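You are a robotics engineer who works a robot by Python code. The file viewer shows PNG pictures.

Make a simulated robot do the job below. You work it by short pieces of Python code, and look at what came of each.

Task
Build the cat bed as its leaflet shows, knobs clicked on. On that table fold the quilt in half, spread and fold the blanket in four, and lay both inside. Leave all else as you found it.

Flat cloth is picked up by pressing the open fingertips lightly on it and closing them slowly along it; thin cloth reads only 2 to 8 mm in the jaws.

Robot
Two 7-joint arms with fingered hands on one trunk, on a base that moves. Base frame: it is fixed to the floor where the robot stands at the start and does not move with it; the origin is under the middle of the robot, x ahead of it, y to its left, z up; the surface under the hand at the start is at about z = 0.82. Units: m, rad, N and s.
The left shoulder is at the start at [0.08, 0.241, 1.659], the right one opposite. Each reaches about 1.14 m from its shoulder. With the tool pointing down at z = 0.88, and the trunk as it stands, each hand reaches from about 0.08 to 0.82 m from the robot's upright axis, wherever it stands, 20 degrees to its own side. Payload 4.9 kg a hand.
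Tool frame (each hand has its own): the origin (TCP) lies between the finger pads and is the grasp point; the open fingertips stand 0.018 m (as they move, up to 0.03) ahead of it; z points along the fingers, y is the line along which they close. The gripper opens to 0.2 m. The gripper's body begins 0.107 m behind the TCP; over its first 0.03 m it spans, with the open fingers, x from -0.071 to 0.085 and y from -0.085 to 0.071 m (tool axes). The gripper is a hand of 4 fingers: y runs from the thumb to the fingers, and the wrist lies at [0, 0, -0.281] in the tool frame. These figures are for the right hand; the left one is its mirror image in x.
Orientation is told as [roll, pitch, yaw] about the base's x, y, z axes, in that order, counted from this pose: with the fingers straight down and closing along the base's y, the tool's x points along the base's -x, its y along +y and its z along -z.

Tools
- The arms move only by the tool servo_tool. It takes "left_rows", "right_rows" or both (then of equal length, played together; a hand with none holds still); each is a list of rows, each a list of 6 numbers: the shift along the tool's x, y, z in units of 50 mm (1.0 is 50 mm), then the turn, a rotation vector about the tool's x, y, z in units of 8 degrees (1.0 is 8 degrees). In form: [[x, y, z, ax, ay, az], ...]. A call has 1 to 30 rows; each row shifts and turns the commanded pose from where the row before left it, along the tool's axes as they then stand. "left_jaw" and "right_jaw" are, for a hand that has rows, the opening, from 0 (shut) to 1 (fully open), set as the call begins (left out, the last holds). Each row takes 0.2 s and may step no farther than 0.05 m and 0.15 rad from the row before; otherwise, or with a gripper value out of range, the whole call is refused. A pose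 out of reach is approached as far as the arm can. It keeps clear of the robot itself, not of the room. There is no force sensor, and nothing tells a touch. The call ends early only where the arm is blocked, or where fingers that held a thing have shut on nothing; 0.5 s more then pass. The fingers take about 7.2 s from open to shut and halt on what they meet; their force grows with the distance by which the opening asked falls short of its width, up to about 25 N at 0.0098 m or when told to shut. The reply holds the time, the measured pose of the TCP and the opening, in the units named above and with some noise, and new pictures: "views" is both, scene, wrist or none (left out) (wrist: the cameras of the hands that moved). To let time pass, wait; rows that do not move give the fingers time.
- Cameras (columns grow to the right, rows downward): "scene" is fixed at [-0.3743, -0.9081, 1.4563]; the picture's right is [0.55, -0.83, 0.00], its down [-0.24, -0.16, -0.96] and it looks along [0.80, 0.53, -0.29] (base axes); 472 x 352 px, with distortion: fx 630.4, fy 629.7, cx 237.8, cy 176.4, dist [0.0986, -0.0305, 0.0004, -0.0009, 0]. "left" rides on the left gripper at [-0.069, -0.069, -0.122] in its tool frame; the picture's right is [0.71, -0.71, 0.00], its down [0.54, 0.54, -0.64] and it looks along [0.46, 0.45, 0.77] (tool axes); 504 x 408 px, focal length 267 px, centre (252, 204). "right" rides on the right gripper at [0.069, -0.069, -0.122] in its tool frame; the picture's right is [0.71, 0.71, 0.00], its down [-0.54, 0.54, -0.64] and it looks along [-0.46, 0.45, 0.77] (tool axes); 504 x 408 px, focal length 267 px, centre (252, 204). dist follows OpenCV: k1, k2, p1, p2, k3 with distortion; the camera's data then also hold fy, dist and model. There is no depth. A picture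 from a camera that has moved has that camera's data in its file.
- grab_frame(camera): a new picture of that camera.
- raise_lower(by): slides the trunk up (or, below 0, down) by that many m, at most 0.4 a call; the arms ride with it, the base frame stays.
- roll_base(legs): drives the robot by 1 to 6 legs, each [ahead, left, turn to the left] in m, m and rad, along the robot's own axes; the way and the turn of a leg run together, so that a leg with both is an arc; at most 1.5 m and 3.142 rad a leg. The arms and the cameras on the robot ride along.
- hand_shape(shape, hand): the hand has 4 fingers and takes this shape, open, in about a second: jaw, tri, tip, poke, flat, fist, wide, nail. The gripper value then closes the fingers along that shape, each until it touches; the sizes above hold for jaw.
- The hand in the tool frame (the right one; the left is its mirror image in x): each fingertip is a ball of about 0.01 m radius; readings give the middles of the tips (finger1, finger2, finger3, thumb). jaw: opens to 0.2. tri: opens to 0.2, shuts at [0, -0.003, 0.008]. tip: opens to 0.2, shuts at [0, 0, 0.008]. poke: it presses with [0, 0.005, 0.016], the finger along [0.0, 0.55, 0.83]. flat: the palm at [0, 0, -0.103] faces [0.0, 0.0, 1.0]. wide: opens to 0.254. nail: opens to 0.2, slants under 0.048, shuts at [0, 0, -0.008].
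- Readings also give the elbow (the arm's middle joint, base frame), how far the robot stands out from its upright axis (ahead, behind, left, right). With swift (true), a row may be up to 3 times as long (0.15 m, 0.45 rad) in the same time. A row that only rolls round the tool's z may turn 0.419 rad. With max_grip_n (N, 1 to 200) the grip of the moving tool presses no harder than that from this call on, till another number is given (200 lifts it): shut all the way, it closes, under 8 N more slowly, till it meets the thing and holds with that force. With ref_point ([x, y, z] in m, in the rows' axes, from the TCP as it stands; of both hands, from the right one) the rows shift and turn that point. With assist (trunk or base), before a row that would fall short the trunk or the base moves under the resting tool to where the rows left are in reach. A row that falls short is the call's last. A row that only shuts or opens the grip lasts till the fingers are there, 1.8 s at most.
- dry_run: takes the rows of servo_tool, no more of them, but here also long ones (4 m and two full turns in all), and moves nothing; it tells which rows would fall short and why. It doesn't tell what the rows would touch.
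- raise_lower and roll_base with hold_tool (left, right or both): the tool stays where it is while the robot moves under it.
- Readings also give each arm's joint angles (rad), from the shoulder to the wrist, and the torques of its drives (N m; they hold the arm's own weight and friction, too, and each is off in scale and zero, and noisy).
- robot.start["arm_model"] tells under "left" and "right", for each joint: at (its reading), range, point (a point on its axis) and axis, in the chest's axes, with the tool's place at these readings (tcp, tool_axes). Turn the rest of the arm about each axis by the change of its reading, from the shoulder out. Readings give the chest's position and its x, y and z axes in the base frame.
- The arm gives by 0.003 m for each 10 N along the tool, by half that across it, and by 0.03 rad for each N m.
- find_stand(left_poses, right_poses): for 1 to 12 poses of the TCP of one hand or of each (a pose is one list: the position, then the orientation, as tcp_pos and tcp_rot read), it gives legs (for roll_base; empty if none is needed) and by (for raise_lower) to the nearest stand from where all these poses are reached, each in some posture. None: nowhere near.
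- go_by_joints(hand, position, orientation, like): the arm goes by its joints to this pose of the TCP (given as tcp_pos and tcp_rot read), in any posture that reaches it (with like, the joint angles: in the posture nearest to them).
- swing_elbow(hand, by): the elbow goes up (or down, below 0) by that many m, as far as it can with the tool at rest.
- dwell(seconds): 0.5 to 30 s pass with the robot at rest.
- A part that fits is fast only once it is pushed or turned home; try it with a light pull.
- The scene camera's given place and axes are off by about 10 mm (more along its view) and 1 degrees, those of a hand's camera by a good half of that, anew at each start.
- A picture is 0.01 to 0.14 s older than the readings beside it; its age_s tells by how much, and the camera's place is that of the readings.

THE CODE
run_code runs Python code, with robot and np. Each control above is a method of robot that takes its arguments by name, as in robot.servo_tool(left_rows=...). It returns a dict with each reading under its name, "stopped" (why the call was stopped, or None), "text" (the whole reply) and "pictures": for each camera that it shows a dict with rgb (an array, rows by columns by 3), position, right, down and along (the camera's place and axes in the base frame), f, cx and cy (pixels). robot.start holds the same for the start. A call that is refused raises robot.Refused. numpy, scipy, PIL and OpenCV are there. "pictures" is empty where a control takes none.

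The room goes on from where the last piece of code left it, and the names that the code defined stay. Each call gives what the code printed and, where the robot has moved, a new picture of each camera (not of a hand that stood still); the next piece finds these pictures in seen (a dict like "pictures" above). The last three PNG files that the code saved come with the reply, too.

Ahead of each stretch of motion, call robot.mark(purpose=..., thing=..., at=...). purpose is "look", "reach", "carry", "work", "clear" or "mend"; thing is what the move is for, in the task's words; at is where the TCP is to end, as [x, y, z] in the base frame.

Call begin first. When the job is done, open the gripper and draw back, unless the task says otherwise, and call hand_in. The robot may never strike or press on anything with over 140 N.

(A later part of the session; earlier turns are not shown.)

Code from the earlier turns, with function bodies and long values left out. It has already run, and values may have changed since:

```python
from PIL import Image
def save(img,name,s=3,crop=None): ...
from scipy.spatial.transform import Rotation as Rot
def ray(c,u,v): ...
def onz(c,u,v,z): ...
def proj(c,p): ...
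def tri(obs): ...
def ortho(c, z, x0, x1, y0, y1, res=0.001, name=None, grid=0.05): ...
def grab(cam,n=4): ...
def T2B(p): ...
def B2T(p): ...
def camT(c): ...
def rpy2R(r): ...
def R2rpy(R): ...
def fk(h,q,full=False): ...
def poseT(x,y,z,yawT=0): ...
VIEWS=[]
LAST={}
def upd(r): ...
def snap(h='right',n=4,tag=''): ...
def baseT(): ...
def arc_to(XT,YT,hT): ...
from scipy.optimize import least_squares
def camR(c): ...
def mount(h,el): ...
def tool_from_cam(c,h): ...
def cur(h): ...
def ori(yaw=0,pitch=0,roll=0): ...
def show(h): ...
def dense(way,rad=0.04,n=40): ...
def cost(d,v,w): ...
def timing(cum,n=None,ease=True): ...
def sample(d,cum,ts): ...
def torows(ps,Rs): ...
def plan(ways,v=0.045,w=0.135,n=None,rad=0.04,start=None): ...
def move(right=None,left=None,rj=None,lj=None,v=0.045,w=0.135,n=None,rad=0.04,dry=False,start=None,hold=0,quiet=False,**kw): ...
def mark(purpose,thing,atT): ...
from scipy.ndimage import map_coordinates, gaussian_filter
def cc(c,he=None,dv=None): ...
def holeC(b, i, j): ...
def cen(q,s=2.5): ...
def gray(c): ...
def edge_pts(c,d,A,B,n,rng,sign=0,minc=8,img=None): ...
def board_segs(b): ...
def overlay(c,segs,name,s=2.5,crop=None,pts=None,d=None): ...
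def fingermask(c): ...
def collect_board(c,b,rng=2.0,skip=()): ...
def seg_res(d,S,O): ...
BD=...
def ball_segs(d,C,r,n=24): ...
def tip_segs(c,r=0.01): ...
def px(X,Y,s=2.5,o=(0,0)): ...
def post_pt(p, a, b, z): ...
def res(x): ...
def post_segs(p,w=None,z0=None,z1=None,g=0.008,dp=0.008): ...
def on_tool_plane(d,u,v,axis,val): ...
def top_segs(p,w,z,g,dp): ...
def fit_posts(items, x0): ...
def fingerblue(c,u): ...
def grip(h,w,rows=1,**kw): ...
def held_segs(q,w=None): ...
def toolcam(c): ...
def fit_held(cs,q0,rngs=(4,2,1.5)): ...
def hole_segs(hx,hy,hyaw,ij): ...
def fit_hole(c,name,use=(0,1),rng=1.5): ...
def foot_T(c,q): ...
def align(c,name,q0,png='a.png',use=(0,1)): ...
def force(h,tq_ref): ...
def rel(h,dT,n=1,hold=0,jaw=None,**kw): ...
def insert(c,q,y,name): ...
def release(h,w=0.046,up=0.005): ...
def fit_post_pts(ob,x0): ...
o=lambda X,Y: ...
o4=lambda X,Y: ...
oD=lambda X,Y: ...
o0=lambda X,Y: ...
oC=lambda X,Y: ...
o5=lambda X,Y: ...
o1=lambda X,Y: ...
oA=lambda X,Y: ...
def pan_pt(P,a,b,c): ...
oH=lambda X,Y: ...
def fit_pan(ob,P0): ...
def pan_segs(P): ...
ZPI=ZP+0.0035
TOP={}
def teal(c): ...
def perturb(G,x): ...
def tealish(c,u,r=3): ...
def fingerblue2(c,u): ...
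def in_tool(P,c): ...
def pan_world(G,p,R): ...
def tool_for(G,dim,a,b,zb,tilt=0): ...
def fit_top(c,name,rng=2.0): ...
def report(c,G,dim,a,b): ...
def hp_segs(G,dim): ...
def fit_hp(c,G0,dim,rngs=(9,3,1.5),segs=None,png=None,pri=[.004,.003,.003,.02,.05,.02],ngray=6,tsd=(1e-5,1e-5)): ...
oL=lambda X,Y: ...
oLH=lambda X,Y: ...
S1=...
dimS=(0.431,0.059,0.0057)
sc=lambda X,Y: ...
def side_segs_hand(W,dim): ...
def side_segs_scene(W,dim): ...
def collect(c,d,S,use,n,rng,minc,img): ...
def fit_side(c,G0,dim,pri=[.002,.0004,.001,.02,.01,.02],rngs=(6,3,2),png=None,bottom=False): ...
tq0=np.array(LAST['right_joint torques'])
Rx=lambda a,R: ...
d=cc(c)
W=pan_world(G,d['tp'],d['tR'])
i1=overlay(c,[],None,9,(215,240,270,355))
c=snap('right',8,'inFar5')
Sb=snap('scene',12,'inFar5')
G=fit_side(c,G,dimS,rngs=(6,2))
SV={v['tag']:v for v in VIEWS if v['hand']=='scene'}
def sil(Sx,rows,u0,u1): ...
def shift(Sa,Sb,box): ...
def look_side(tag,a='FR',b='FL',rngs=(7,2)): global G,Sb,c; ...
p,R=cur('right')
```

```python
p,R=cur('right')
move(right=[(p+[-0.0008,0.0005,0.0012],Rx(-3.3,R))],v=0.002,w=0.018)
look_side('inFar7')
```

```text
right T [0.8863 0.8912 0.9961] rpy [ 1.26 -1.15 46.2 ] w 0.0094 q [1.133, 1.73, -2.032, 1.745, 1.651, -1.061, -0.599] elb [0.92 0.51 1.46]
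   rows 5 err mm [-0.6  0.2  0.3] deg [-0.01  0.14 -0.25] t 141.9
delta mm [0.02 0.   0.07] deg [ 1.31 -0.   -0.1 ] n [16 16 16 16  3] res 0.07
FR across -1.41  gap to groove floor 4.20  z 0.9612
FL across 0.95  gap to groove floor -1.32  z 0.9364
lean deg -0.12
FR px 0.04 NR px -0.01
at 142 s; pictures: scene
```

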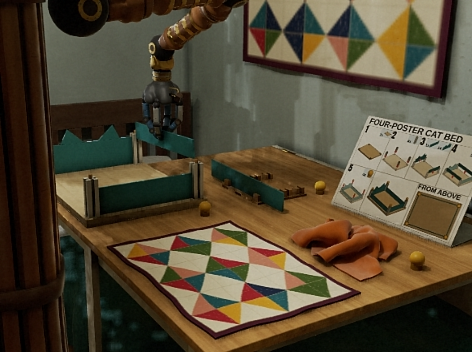

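```python
p,R=cur('right');Rn=Rot.from_euler('z',np.radians(0.15)).as_matrix()@Rx(1.0,R)
move(right=[(p+[0.0004,-0.0014,-0.002],Rn)],v=0.002,w=0.012)
look_side('inFar8')
```

```text
right T [0.8871 0.8894 0.9943] rpy [ 1.94 -1.75 46.25] w 0.0094 q [1.145, 1.724, -2.032, 1.756, 1.639, -1.045, -0.599] elb [0.92 0.5  1.46]
   rows 2 err mm [ 0.4 -0.4  0.1] deg [-0.09  0.08 -0.08] t 142.8
delta mm [-0.   -0.01 -0.01] deg [-0.22 -0.   -0.01] n [16 16 16 16  3] res 0.07
FR across -0.51  gap to groove floor 2.75  z 0.9567
FL across 1.40  gap to groove floor -0.14  z 0.9371
lean deg -0.05
FR px 0.03 NR px -0.01
at 143 s; pictures: scene
```

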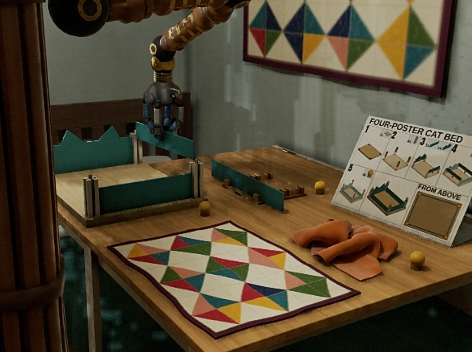

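```python
p,R=cur('right')
mark('work','side board',p-[0,0,0.105])
move(right=[(p+[0.0001,-0.0003,-0.008],Rx(1.3,R))],v=0.003,w=0.012)
look_side('inFar9')
```

```text
right T [0.8872 0.8893 0.986 ] rpy [ 2.71 -2.65 46.29] w 0.0094 q [1.155, 1.71, -2.037, 1.763, 1.611, -1.021, -0.593] elb [0.92 0.5  1.45]
   rows 4 err mm [ 0.   0.2 -0.2] deg [-0.11 -0.07  0.06] t 144.1
delta mm [ 0.06 -0.01  0.03] deg [ 0.27 -0.01 -0.01] n [16 16 16 16  3] res 0.08
FR across -0.06  gap to groove floor 3.76  z 0.9430
FL across 1.43  gap to groove floor -1.51  z 0.9343
lean deg -0.14
FR px -0.0 NR px -0.01
at 144 s; pictures: scene, right
```

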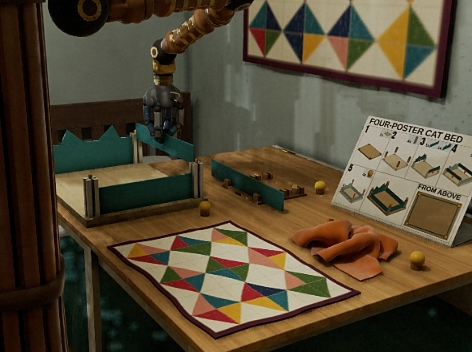

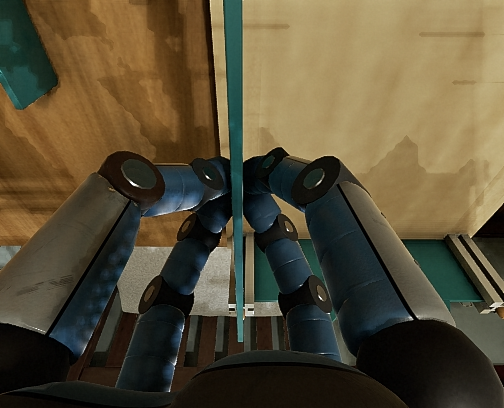

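```python
p,R=cur('right');tq0=np.array(LAST['right_joint torques']);Rn=Rx(1.1,R)
move(right=[(p+[-0.0005,-0.0026,-0.012],Rn),(p+[-0.0005,-0.0028,-0.1003],Rn)],v=0.012,rad=0.003)
print(force('right',tq0))
look_side('seatFar')
d=cc(c);W=pan_world(G,d['tp'],d['tR']);overlay(Sb,side_segs_scene(W,dimS),'a.png',9,(110,115,225,215))
```

```text
right T [0.8868 0.8862 0.8897] rpy [ 3.37 -3.66 46.4 ] w 0.0097 q [1.122, 1.569, -2.143, 1.674, 1.475, -0.916, -0.576] elb [0.92 0.51 1.39]
   rows 11 err mm [ 0.2 -0.3  4. ] deg [ 0.08 -0.22  0.15] t 146.8
[ 0.8 -0.7 10.1]
delta mm [ 0.27 -0.03  0.02] deg [ 0.02 -0.02 -0.09] n [16 16 16 16  3] res 0.14
FR across 0.27  gap to groove floor 1.58  z 0.8422
FL across 1.32  gap to groove floor 0.57  z 0.8425
lean deg -0.39
FR px -0.08 NR px -0.0
at 147 s; pictures: scene, right, a.png
```

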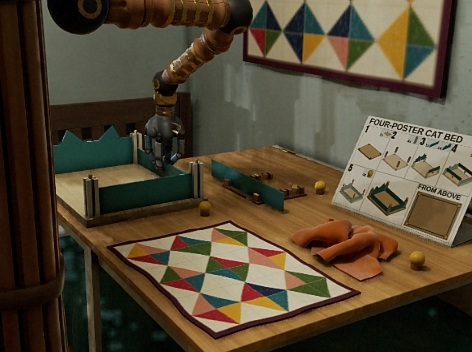

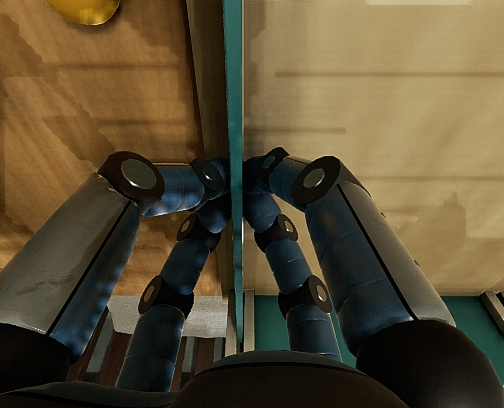

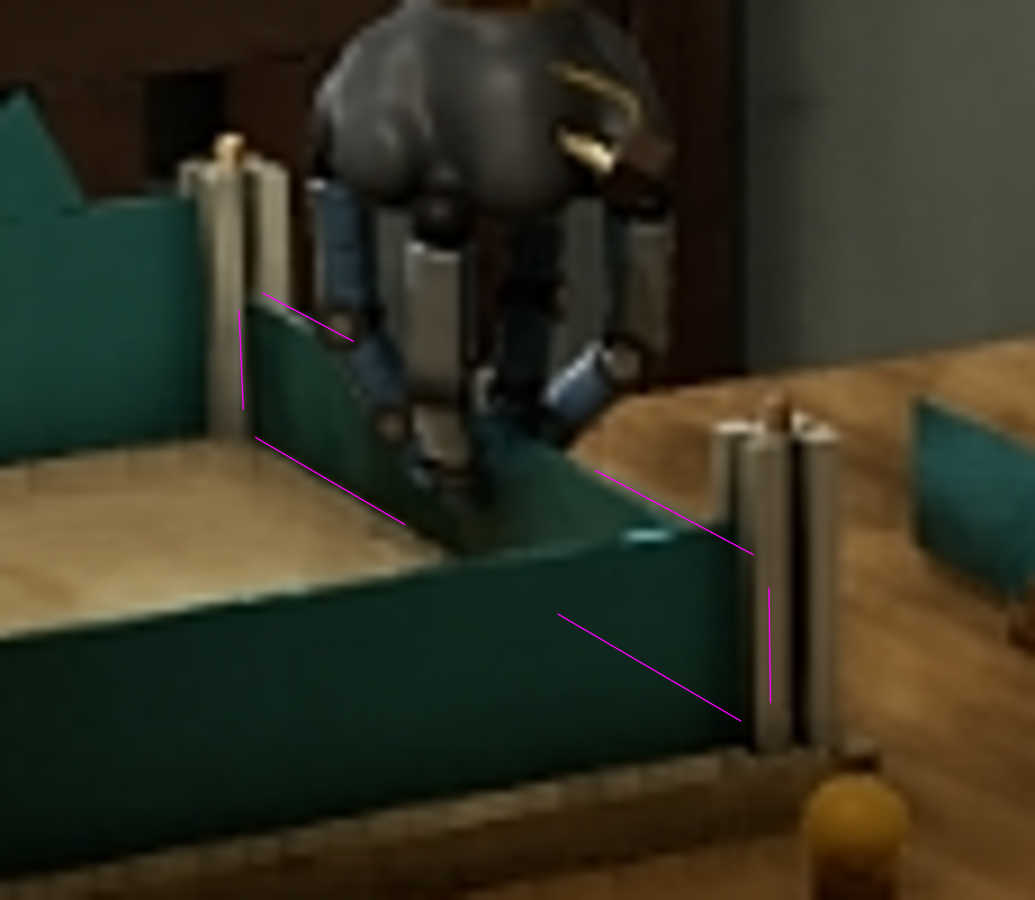

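```python
mark('clear','side board',[0.887,0.886,0.96])
rel('right',[0,0,0.004],1,hold=2,jaw=0.028)
p,R=cur('right')
mark('reach','side board',[S1[0],S1[1],0.876])
RS4=Rx(4,ori(45+np.degrees(S1[3])))
way=[([p[0],p[1],0.965],None),([1.05,0.72,0.965],RS4),([S1[0],S1[1],0.925],RS4)]
r=move(right=way,dry=True,rad=0.03)
if 'every row' in r['text']:
    move(right=way,rad=0.03)
    c=snap('right',6,'overS1')
    W0=(S1[:3].copy(),Rot.from_euler('yz',[0,S1[3]]).as_matrix());d=cc(c);G=(d['tR'].T@(W0[0]-d['tp']),d['tR'].T@W0[1])
    G=fit_side(c,G,dimS,pri=[.002,.001,.0002,.0005,.001,.02]);W0=pan_world(G,d['tp'],d['tR']);print(W0[0],np.degrees(Rot.from_matrix(W0[1]).as_euler('xyz')))
    overlay(c,side_segs_hand(W0,dimS),'a.png',2.5)
```

```text
rel [0.8862 0.8862 0.8894] moved mm [-0.6 -0.1 -0.3] w 0.0312 None
10 rows: every row is in reach
right fingertips at the last pose, as now bent (base frame): [[1.225, 0.186, 0.916], [1.239, 0.215, 0.918], [1.269, 0.202, 0.918], [1.257, 0.172, 0.916]]
right T [1.07   0.6707 0.924 ] rpy [ 3.15 -2.96 44.94] w 0.0296 q [1.539, 1.625, -2.122, 1.592, 1.651, -0.946, -1.133] elb [0.91 0.33 1.42]
   rows 10 err mm [ 0.4 -0.3 -1. ] deg [0.32 0.12 0.16] t 150.3
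delta mm [-0.46  0.21  0.08] deg [ 0.   -0.   -0.38] n [15 16 15 16  3] res 0.15
[1.06909888 0.67116919 0.88507868] [ 0.0012097  -0.00038945 -0.52187491]
at 150 s; pictures: scene, right, a.png
```

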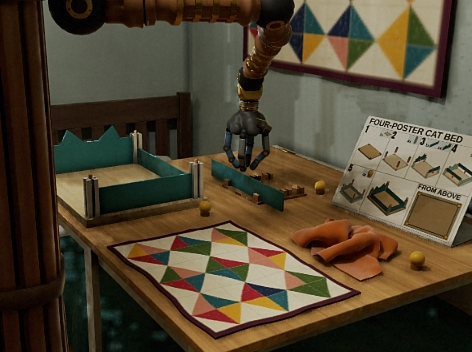

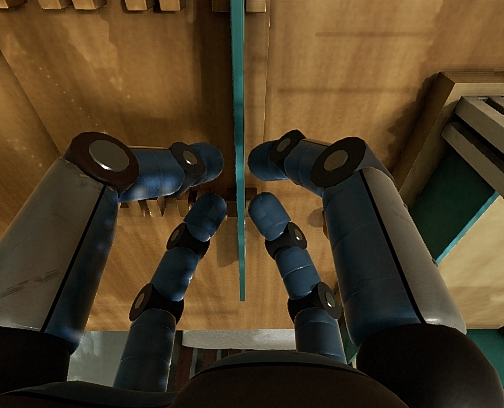

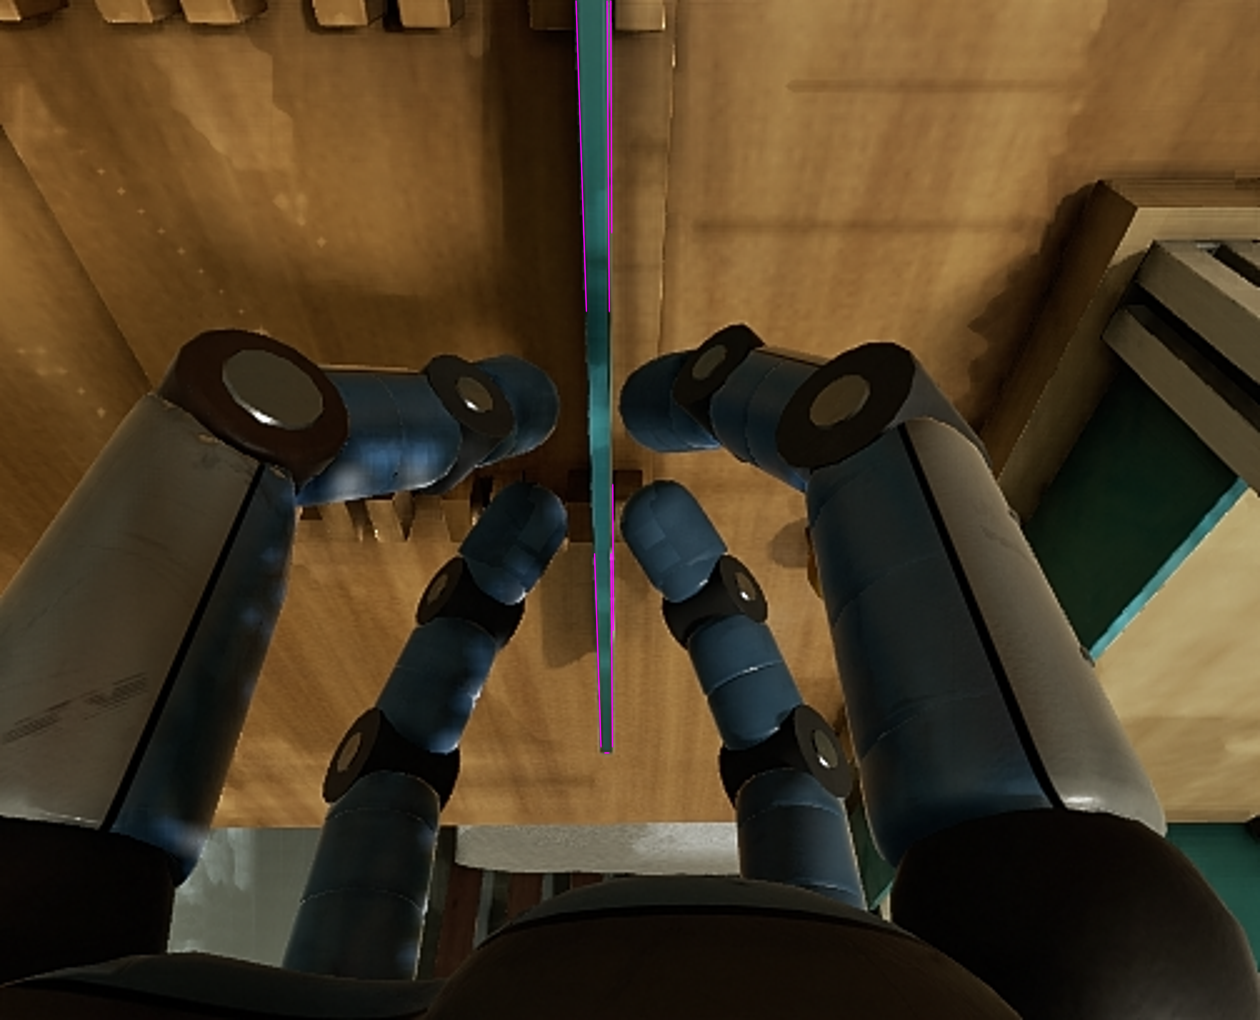

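```python
RS4=Rx(4.5,ori(45-0.5))
move(right=[([W0[0][0],0.6708,0.876],RS4)],v=0.02)
ca=snap('right',8,'atS1');Sa=snap('scene',12,'atS1')
grip('right',0.0)
cg=snap('right',8,'gripS1');Sg=snap('scene',12,'gripS1');show('right')
# differential fit of the shift that the grip made, from both cameras
def gather(ch,cs,W):
    S=side_segs_hand(W,dimS);d=cc(ch);O=[]
    for i,sg in((0,-1),(1,-1),(2,1),(3,1)): O+=[(i,t,u) for t,u in edge_pts(ch,d,*S[i],16,6,sg,4,teal(ch))]
    O+=[(4,t,u) for t,u in edge_pts(ch,d,*S[4],3,8,0,4,teal(ch))]
    return O,collect(cs,cc(cs),side_segs_scene(W,dimS),(0,1,2,3,4,5),14,2.5,3,teal(cs))
Oa,Osa=gather(ca,Sa,W0);Og,Osg=gather(cg,Sg,W0)
def bias(d,S,O):
    r=seg_res(d,S,O);k=np.array([o[0] for o in O]);return {i:np.median(r[k==i]) for i in np.unique(k)}
bh=bias(cc(ca),side_segs_hand(W0,dimS),Oa);bs=bias(cc(Sa),side_segs_scene(W0,dimS),Osa);print(bh,bs)
Osg=[o for o in Osg if o[0] in bs]
s=least_squares(lambda x:np.r_[(seg_res(cc(cg),side_segs_hand(perturb(W0,x),dimS),Og)-[bh[o[0]] for o in Og])/.4,(seg_res(cc(Sg),side_segs_scene(perturb(W0,x),dimS),Osg)-[bs[o[0]] for o in Osg])/.3,x/[.003,.003,.003,.03,.03,.03]],np.zeros(6),loss='soft_l1',x_scale=.001)
print((s.x[:3]*1000).round(2),np.degrees(s.x[3:]).round(2),(np.sqrt(np.diag(np.linalg.inv(s.jac.T@s.jac)))*[1e3,1e3,1e3,57,57,57]).round(2))
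Wg=perturb(W0,s.x);d=cc(cg);G=(d['tR'].T@(Wg[0]-d['tp']),d['tR'].T@Wg[1]);G=fit_side(cg,G,dimS,rngs=(3,2))
```

```text
right T [1.069  0.6711 0.8757] rpy [ 3.14 -2.85 44.45] w 0.0296 q [1.513, 1.553, -2.164, 1.527, 1.609, -0.906, -1.129] elb [0.91 0.34 1.38]
   rows 4 err mm [-0.1  0.3 -0.3] deg [-0.26  0.16  0.03] t 151.5
grip right 0.0137 [[0.0114, 0.0021, 0.0062], [0.0006, 0.0124, 0.0063], [-0.0107, -0.0032, 0.0046], [0.0, -0.0144, 0.0067]] None t 153.0
right T [1.0686 0.671  0.8759] rpy [ 3.09 -2.84 44.56] w 0.0137 q [1.511, 1.553, -2.164, 1.529, 1.607, -0.906, -1.129] elb [0.91 0.34 1.38]
{np.int64(0): np.float64(-0.34492899774754826), np.int64(1): np.float64(-0.2086337745330925), np.int64(2): np.float64(-0.4978084205147358), np.int64(3): np.float64(-0.8940603016307459), np.int64(4): np.float64(-0.09484645907741697)} {np.int64(0): np.float64(-0.23412740025342432), np.int64(1): np.float64(-0.6095020703476457), np.int64(2): np.float64(-0.33747598808642354), np.int64(3): np.float64(0.16415466374035914), np.int64(4): np.float64(-0.207840903672818), np.int64(5): np.float64(-0.6876517360689569)}
[-0.03 -0.5   2.1 ] [-0.38  0.01 -0.48] [0.04 0.57 0.22 0.05 0.53 0.02]
delta mm [-0.28 -0.02  0.8 ] deg [-0.16 -0.03  0.04] n [16 16 16 16  3] res 0.12
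at 153 s; pictures: scene, right
```

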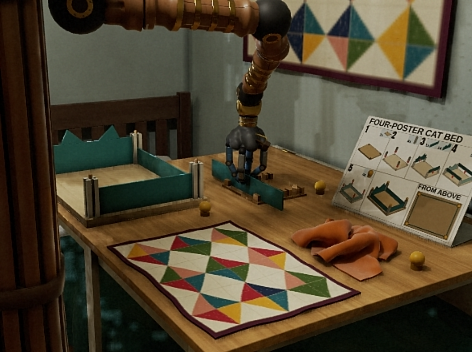

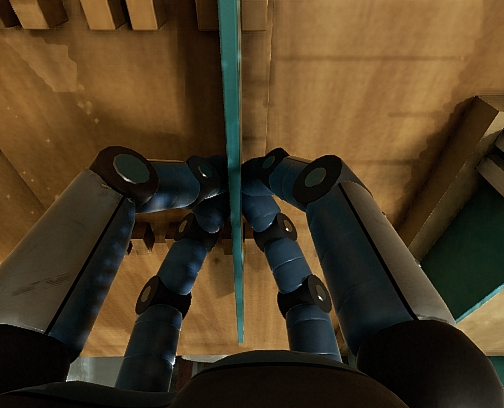

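```python
pt,Rt=tool_for(G,dimS,'NR','NL',0.966,tilt=-1.2);print(pt,np.degrees(R2rpy(Rt)))
mark('carry','side board',pt-[0,0,0.123])
p,R=cur('right')
way=[(p+[0,0,0.08],None),([0.99,0.72,1.04],Rt),(pt+[0.01,-0.006,0.027],Rt),(pt+[0,-0.001,0],Rt)]
r=move(right=way,dry=True,rad=0.02)
if 'every row' in r['text']:
    move(right=way,rad=0.02,v=0.03)
    c=snap('right',8,'overNear');Sb=snap('scene',12,'overNear')
    G=fit_side(c,G,dimS,png='b.png');TOP['NL']=fit_top(c,'NL');report(c,G,dimS,'NR','NL')
    d=cc(c);W=pan_world(G,d['tp'],d['tR'])
    i1=overlay(c,side_segs_hand(W,dimS)+post_segs(TOP['NL'],None,BD[3],ZPI),None,9,(215,240,270,355))
    Image.fromarray(np.hstack([i1,overlay(Sb,side_segs_scene(W,dimS)+post_segs(TOP['NR'],None,BD[3],ZPI),None,9,(30,110,130,225))])).save('a.png')
```

```text
[0.55606084 0.88451046 1.01285472] [ 2.64496647 -2.35446057 45.91765517]
17 rows: every row is in reach
right fingertips at the last pose, as now bent (base frame): [[0.85, 0.591, 1.005], [0.856, 0.604, 1.005], [0.873, 0.595, 1.007], [0.867, 0.581, 1.005]]
right T [0.5579 0.8858 1.0127] rpy [ 2.65 -2.42 45.58] w 0.0137 q [0.791, 1.745, -1.99, 2.236, 1.384, -1.103, 0.314] elb [0.86 0.65 1.47]
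   rows 25 err mm [ 1.9  2.3 -0.1] deg [ 0.05 -0.04 -0.34] t 158.5
delta mm [-0.62 -0.02  1.7 ] deg [-0.14 -0.04  0.58] n [16 16 16 16  3] res 0.16
NL [0.5544 1.1083 0.0032] moved mm [-0.39  0.37] 34 0.11
NR across 2.21  gap to groove floor 2.61  z 0.9724
NL across 0.80  gap to groove floor 0.56  z 0.9627
lean deg -0.07
at 158 s; pictures: scene, right, b.png, a.png
```

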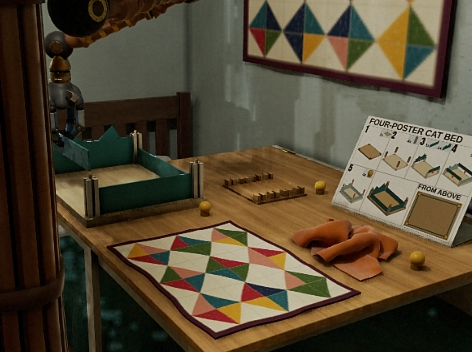

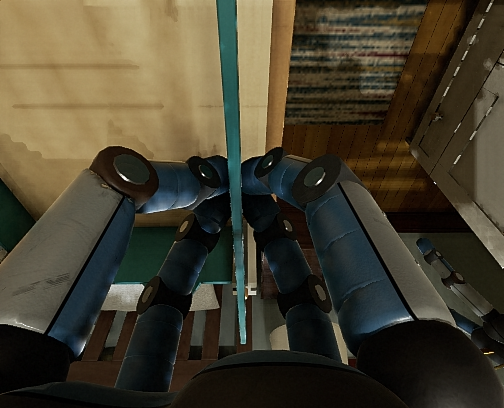

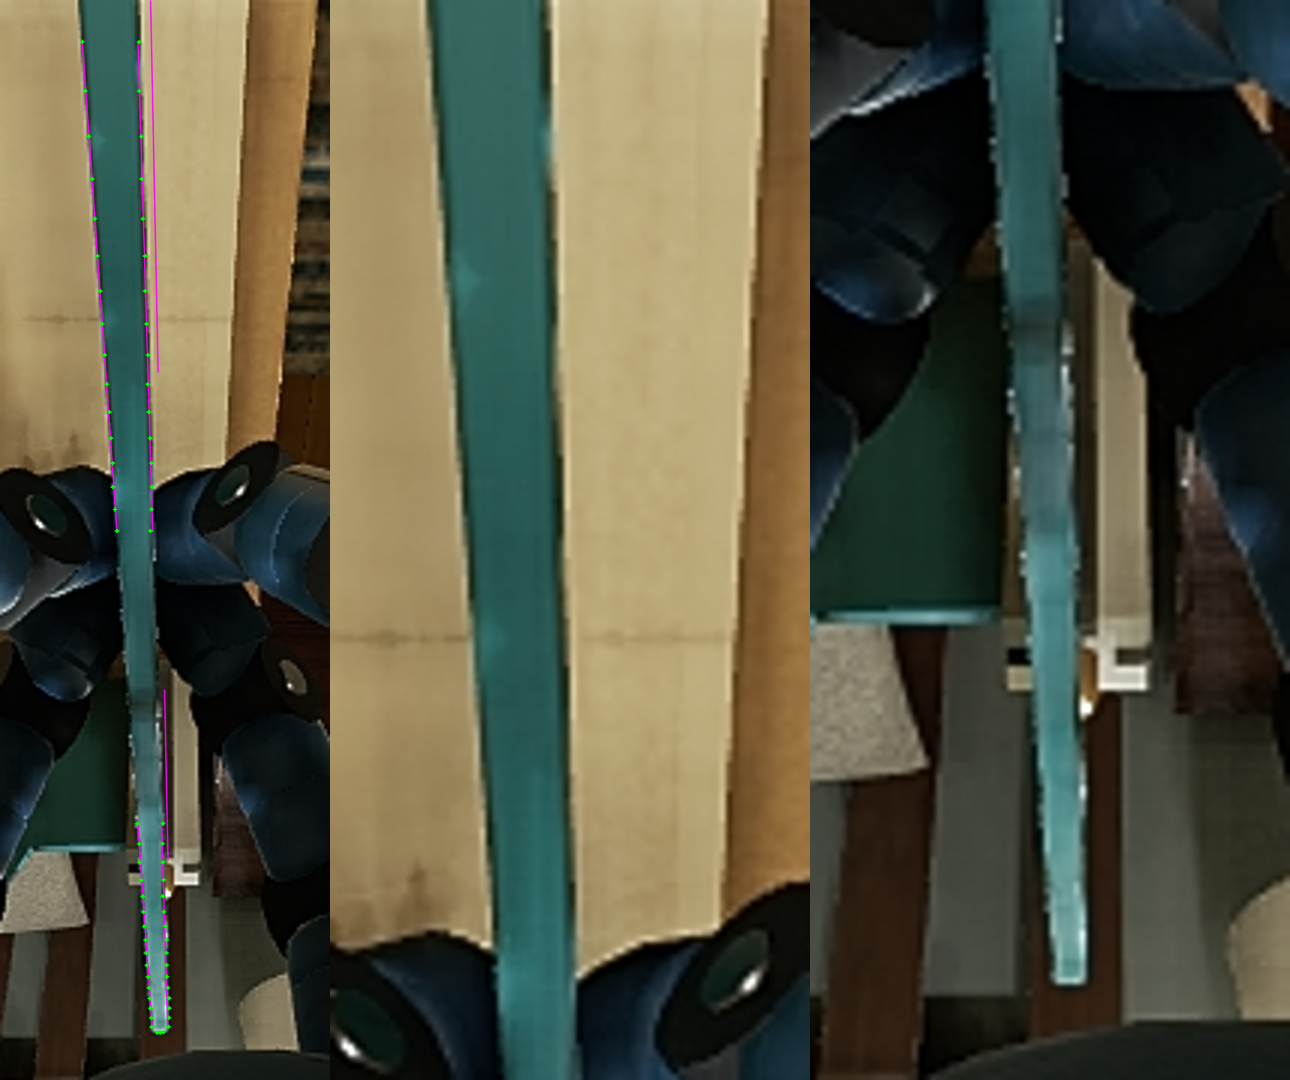

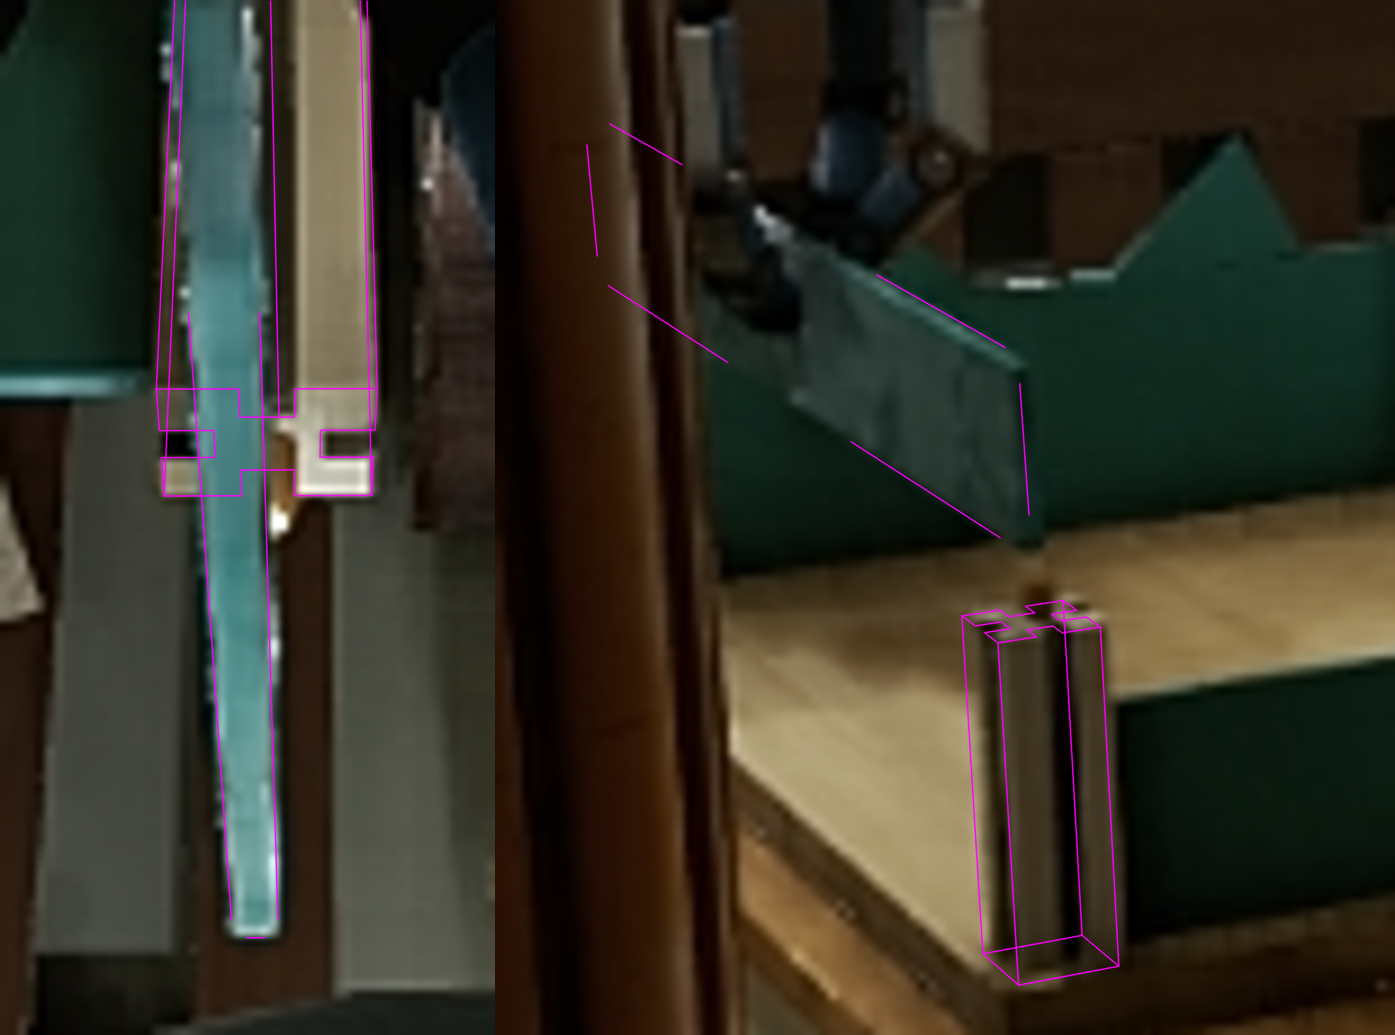

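```python
def enh(c,crop,s,gain=3,segs=()):
    e=dict(c);e['rgb']=np.clip(np.asarray(c['rgb'],float)*gain,0,255).astype(np.uint8);return overlay(e,segs,None,s,crop)
p_,R_=W;f=lambda a,b,c_:p_+R_@np.array([b*dimS[2]/2,a*dimS[0]/2,-(1-c_)*dimS[1]])
sg=[(f(-1,1,0),f(-1,1,1)),(f(-1,-1,0),f(-1,-1,1))]+post_segs(TOP['NR'],None,BD[3],ZPI)[:8]
Image.fromarray(np.hstack([enh(Sb,(72,142,104,190),22,2.5,sg),enh(Sb,(72,142,104,190),22,2.5)])).save('a.png')
im=np.asarray(c['rgb'],float)
for v in(10,40,70,100,130): print(v,im[v-3:v+4,234:247,0].mean(0).round().astype(int))
print(proj(cc(c),np.array([f(-.4,-1,0),f(-.2,-1,0),f(-.4,-1,1),f(-.2,-1,1)])))
```

```text
10 [ 51  29  50 220 194 192 192 191 190 189 190 193 193]
40 [ 55  50  39  92 211 192 192 191 190 190 191 193 192]
70 [ 39  45  42  49 114 202 188 188 188 188 189 190 189]
100 [ 38  39  44  39  45 137 196 187 186 186 188 189 188]
130 [ 43  39  37  44  41  42 159 184 176 175 176 178 180]
[[239.68714464  -1.07447215]
 [241.53734388  90.1878252 ]
 [236.00280993  30.07265474]
 [239.49156916 145.90427064]]
at 158 s; pictures: a.png
```

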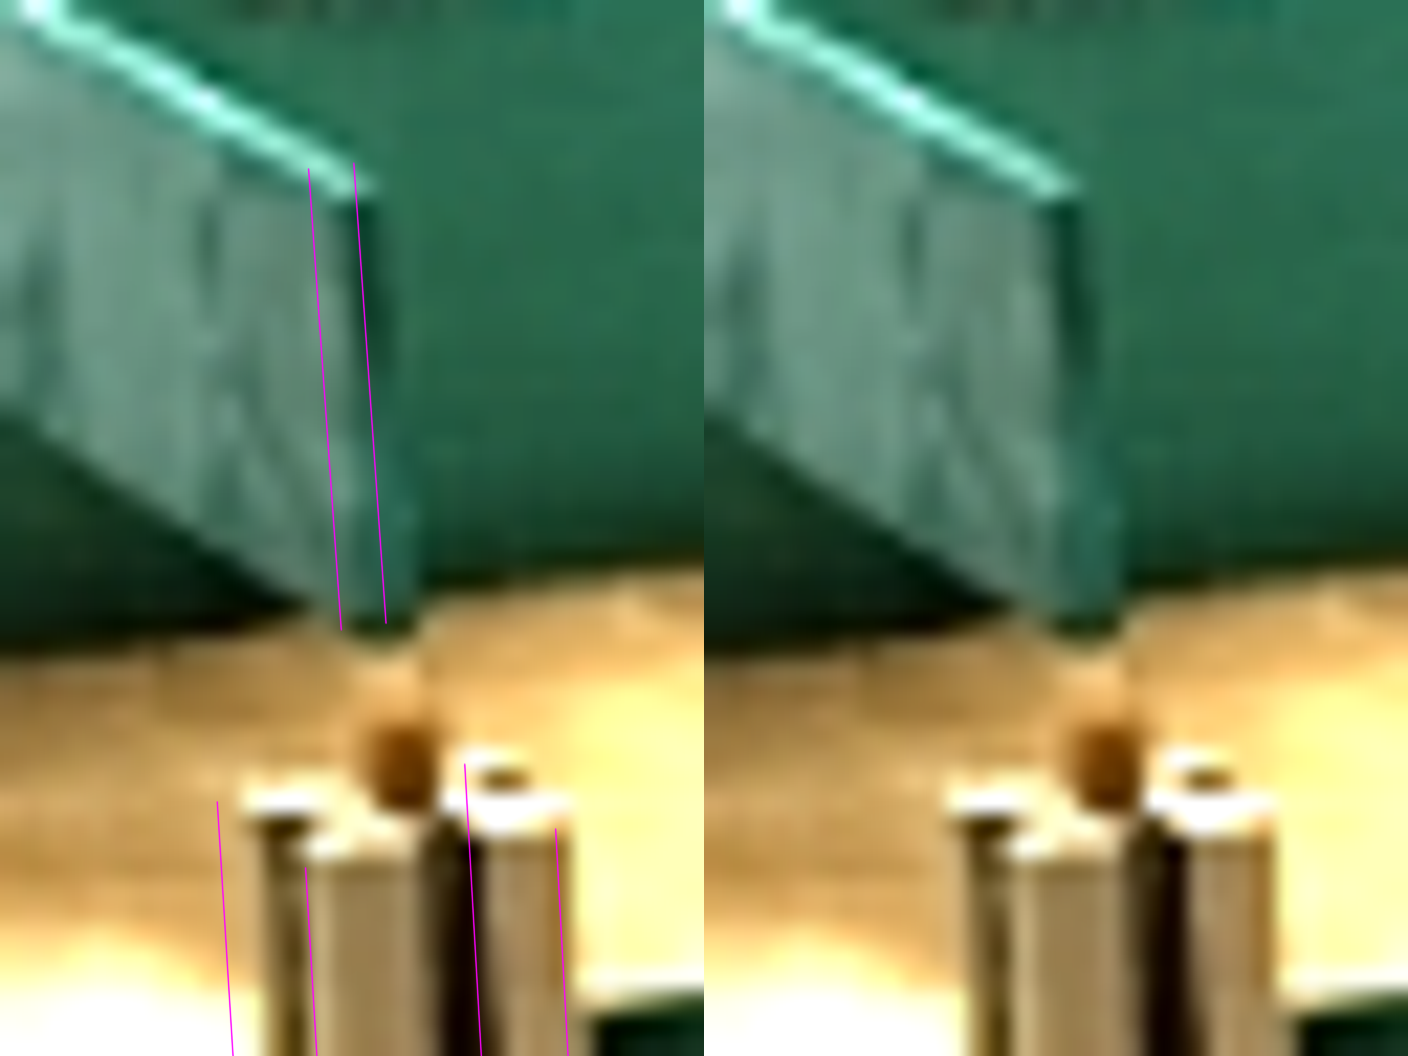

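```python
V={v['tag']:v for v in VIEWS if v['hand']=='right'}
ks=['atS1','gripS1','overNear','atS2b','gripS2','overFar2','inFar9','seatFar']
Image.fromarray(np.hstack([overlay(V[k],[],None,6,(218,0,252,160)) for k in ks])).save('a.png')
for k in ks: print(k,np.asarray(V[k]['rgb'],float)[60:70,234:250,0].mean(0).round().astype(int))
```

```text
atS1 [ 36  56  48  76 103 104 117  75  69  69  66  69  67  67  68  69]
gripS1 [ 38  40  54  37 101  64 116  87  70  71  68  71  71  72  74  80]
overNear [ 42  47  38  83 149 197 190 189 189 189 190 192 190 189 189 189]
atS2b [ 38  40  40  60  56  47  86  88 104  47  53  57  59  58  59  60]
gripS2 [42 43 43 41 55 52 48 84 96 73 54 63 65 64 62 64]
overFar2 [ 39  38  39  38  38  38  46  46 164 174 174 172 171 169 169 169]
inFar9 [ 38  38  38  37  38  37  45  37  96 179 172 173 171 170 169 168]
seatFar [ 41  40  41  41  40  39  46  46 124 133  84  97 100  98  96  96]
at 158 s; pictures: a.png
```

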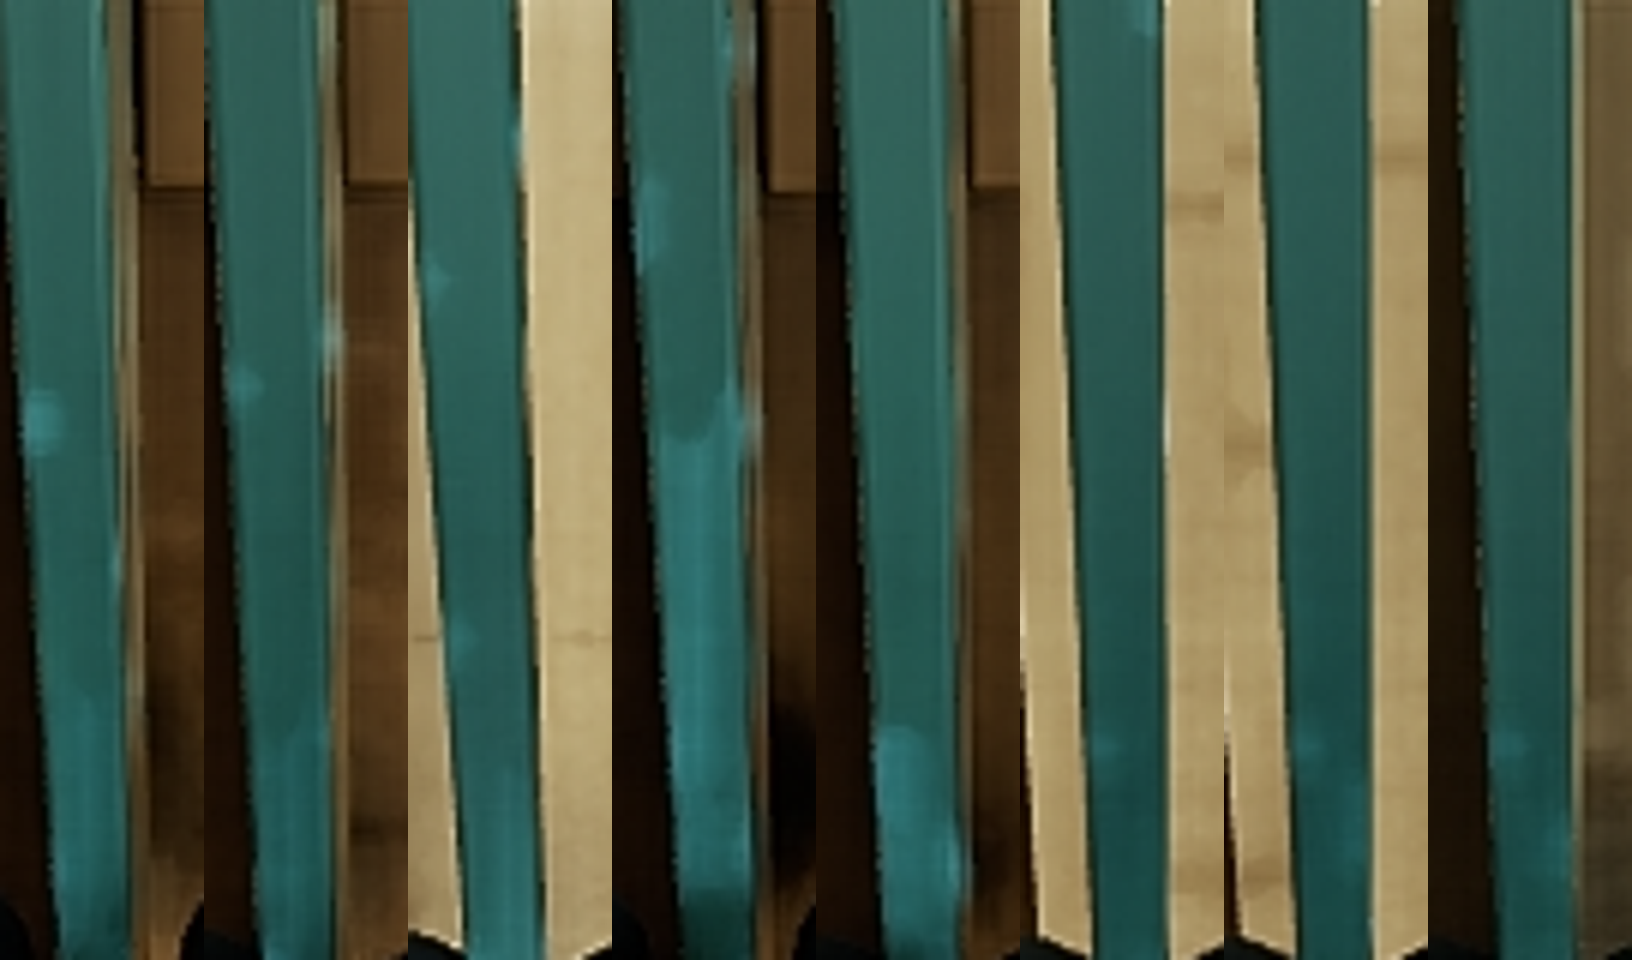

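```python
def look_near(tag,rngs=(5,2),png=True):
    global G,c,Sb,W
    c=snap('right',6,tag);Sb=snap('scene',12,tag);G=fit_side(c,G,dimS,rngs=rngs);report(c,G,dimS,'NR','NL');print('NR px',shift(SV['overNear'],Sb,(80,182,102,190)))
    d=cc(c);W=pan_world(G,d['tp'],d['tR']);p_,R_=W;f=lambda a,b,c_:p_+R_@np.array([b*dimS[2]/2,a*dimS[0]/2,-(1-c_)*dimS[1]])
    sg=[(f(-1,1,0),f(-1,1,1)),(f(-1,-1,0),f(-1,-1,1)),(np.r_[TOP['NR'][:2],ZPI],np.r_[TOP['NR'][:2],ZPI+.012])]
    if png: Image.fromarray(np.hstack([overlay(c,post_segs(TOP['NL'],None,BD[3],ZPI),None,9,(215,240,270,357))[:1053],enh(Sb,(72,146,104,194),22,2.2,sg)[:1053]])).save('a.png')
SV={v['tag']:v for v in VIEWS if v['hand']=='scene'}
p,R=cur('right');Rz=lambda a,R:Rot.from_euler('z',np.radians(a)).as_matrix()@R
move(right=[(p+[-0.0018,-0.0016,-0.0075],Rz(-0.26,R))],n=3)
look_near('overNear2')
```

```text
right T [0.5559 0.884  1.0056] rpy [ 2.68 -2.41 45.61] w 0.0137 q [0.787, 1.733, -2.002, 2.236, 1.365, -1.101, 0.323] elb [0.86 0.65 1.46]
   rows 3 err mm [-0.3 -0.2  0.3] deg [0.02 0.03 0.29] t 159.6
delta mm [-0.02 -0.03  0.05] deg [-0.06 -0.03  0.1 ] n [16 16 16 16  3] res 0.17
NR across 0.63  gap to groove floor 0.78  z 0.9655
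NL across -1.79  gap to groove floor 2.41  z 0.9554
lean deg -0.07
NR px -0.02
at 160 s; pictures: scene, right, a.png
```

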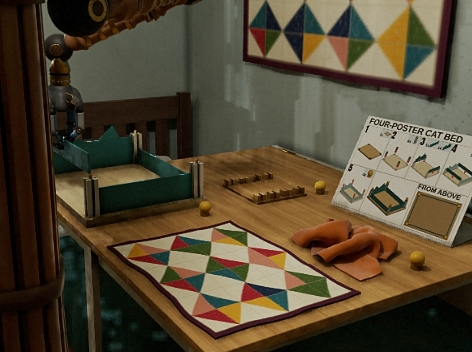

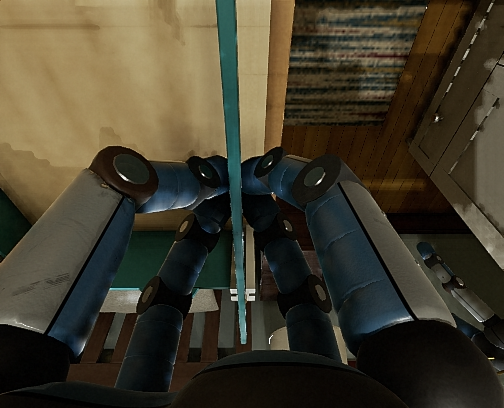

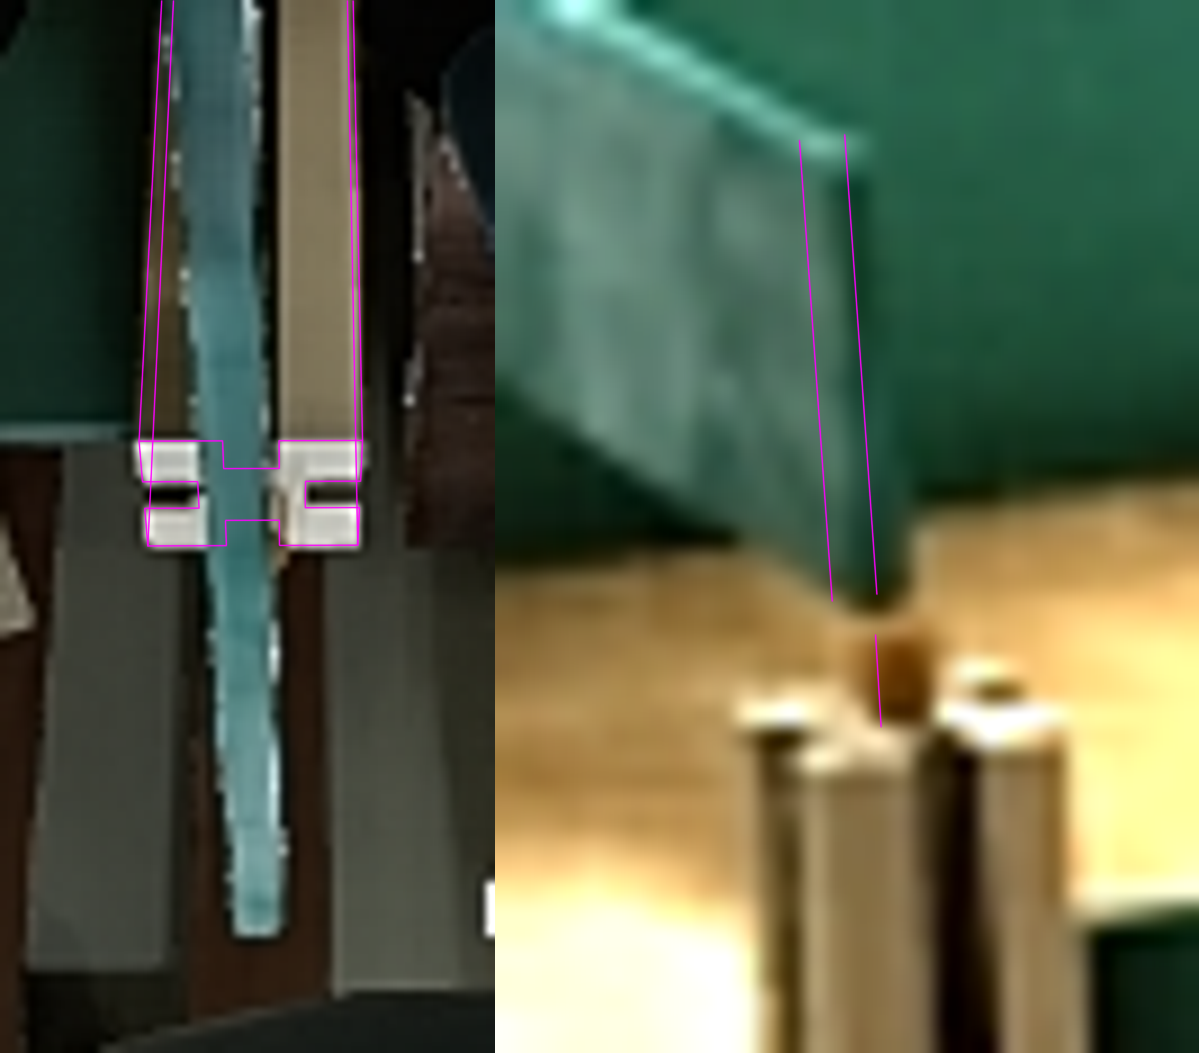

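```python
p,R=cur('right')
move(right=[(p+[0.0005,0,-0.001],Rz(-0.28,R))],n=1)
look_near('overNear3',png=False)
```

```text
right T [0.5568 0.8843 1.004 ] rpy [ 2.73 -2.32 45.11] w 0.014 q [0.789, 1.73, -2.004, 2.232, 1.363, -1.101, 0.328] elb [0.86 0.65 1.46]
   rows 1 err mm [ 0.4  0.2 -0.6] deg [-0.03  0.1  -0.21] t 160.3
delta mm [ 0.05 -0.03  0.05] deg [-0.19 -0.03 -0.09] n [16 16 16 16  3] res 0.11
NR across -0.66  gap to groove floor 0.80  z 0.9648
NL across 1.27  gap to groove floor 2.43  z 0.9531
lean deg 0.02
NR px -0.03
at 160 s; pictures: scene
```

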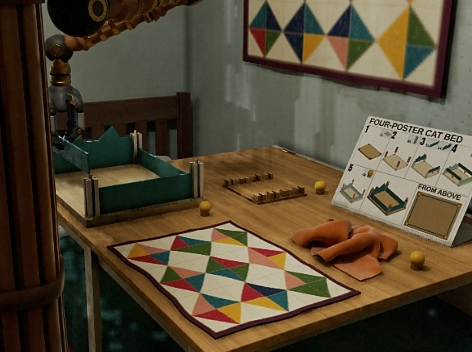

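```python
p,R=cur('right');mark('work','side board',p-[0,0,0.116])
move(right=[(p+[-0.001,0,-0.0003],None),(p+[-0.001,0,-0.007],None)],v=0.002,rad=0.0003)
look_near('inNear')
```

```text
right T [0.5553 0.8845 0.9972] rpy [ 2.87 -2.46 45.11] w 0.014 q [0.785, 1.717, -2.014, 2.231, 1.342, -1.098, 0.337] elb [0.86 0.66 1.46]
   rows 5 err mm [-0.4  0.2  0.2] deg [ 0.2  -0.    0.01] t 162.5
delta mm [ 0.08 -0.02  0.4 ] deg [ 1.26 -0.03  0.07] n [16 16 16 16  3] res 0.14
NR across -1.69  gap to groove floor 2.38  z 0.9529
NL across -0.35  gap to groove floor 0.69  z 0.9521
lean deg -0.03
NR px -0.04
at 163 s; pictures: scene, right, a.png
```

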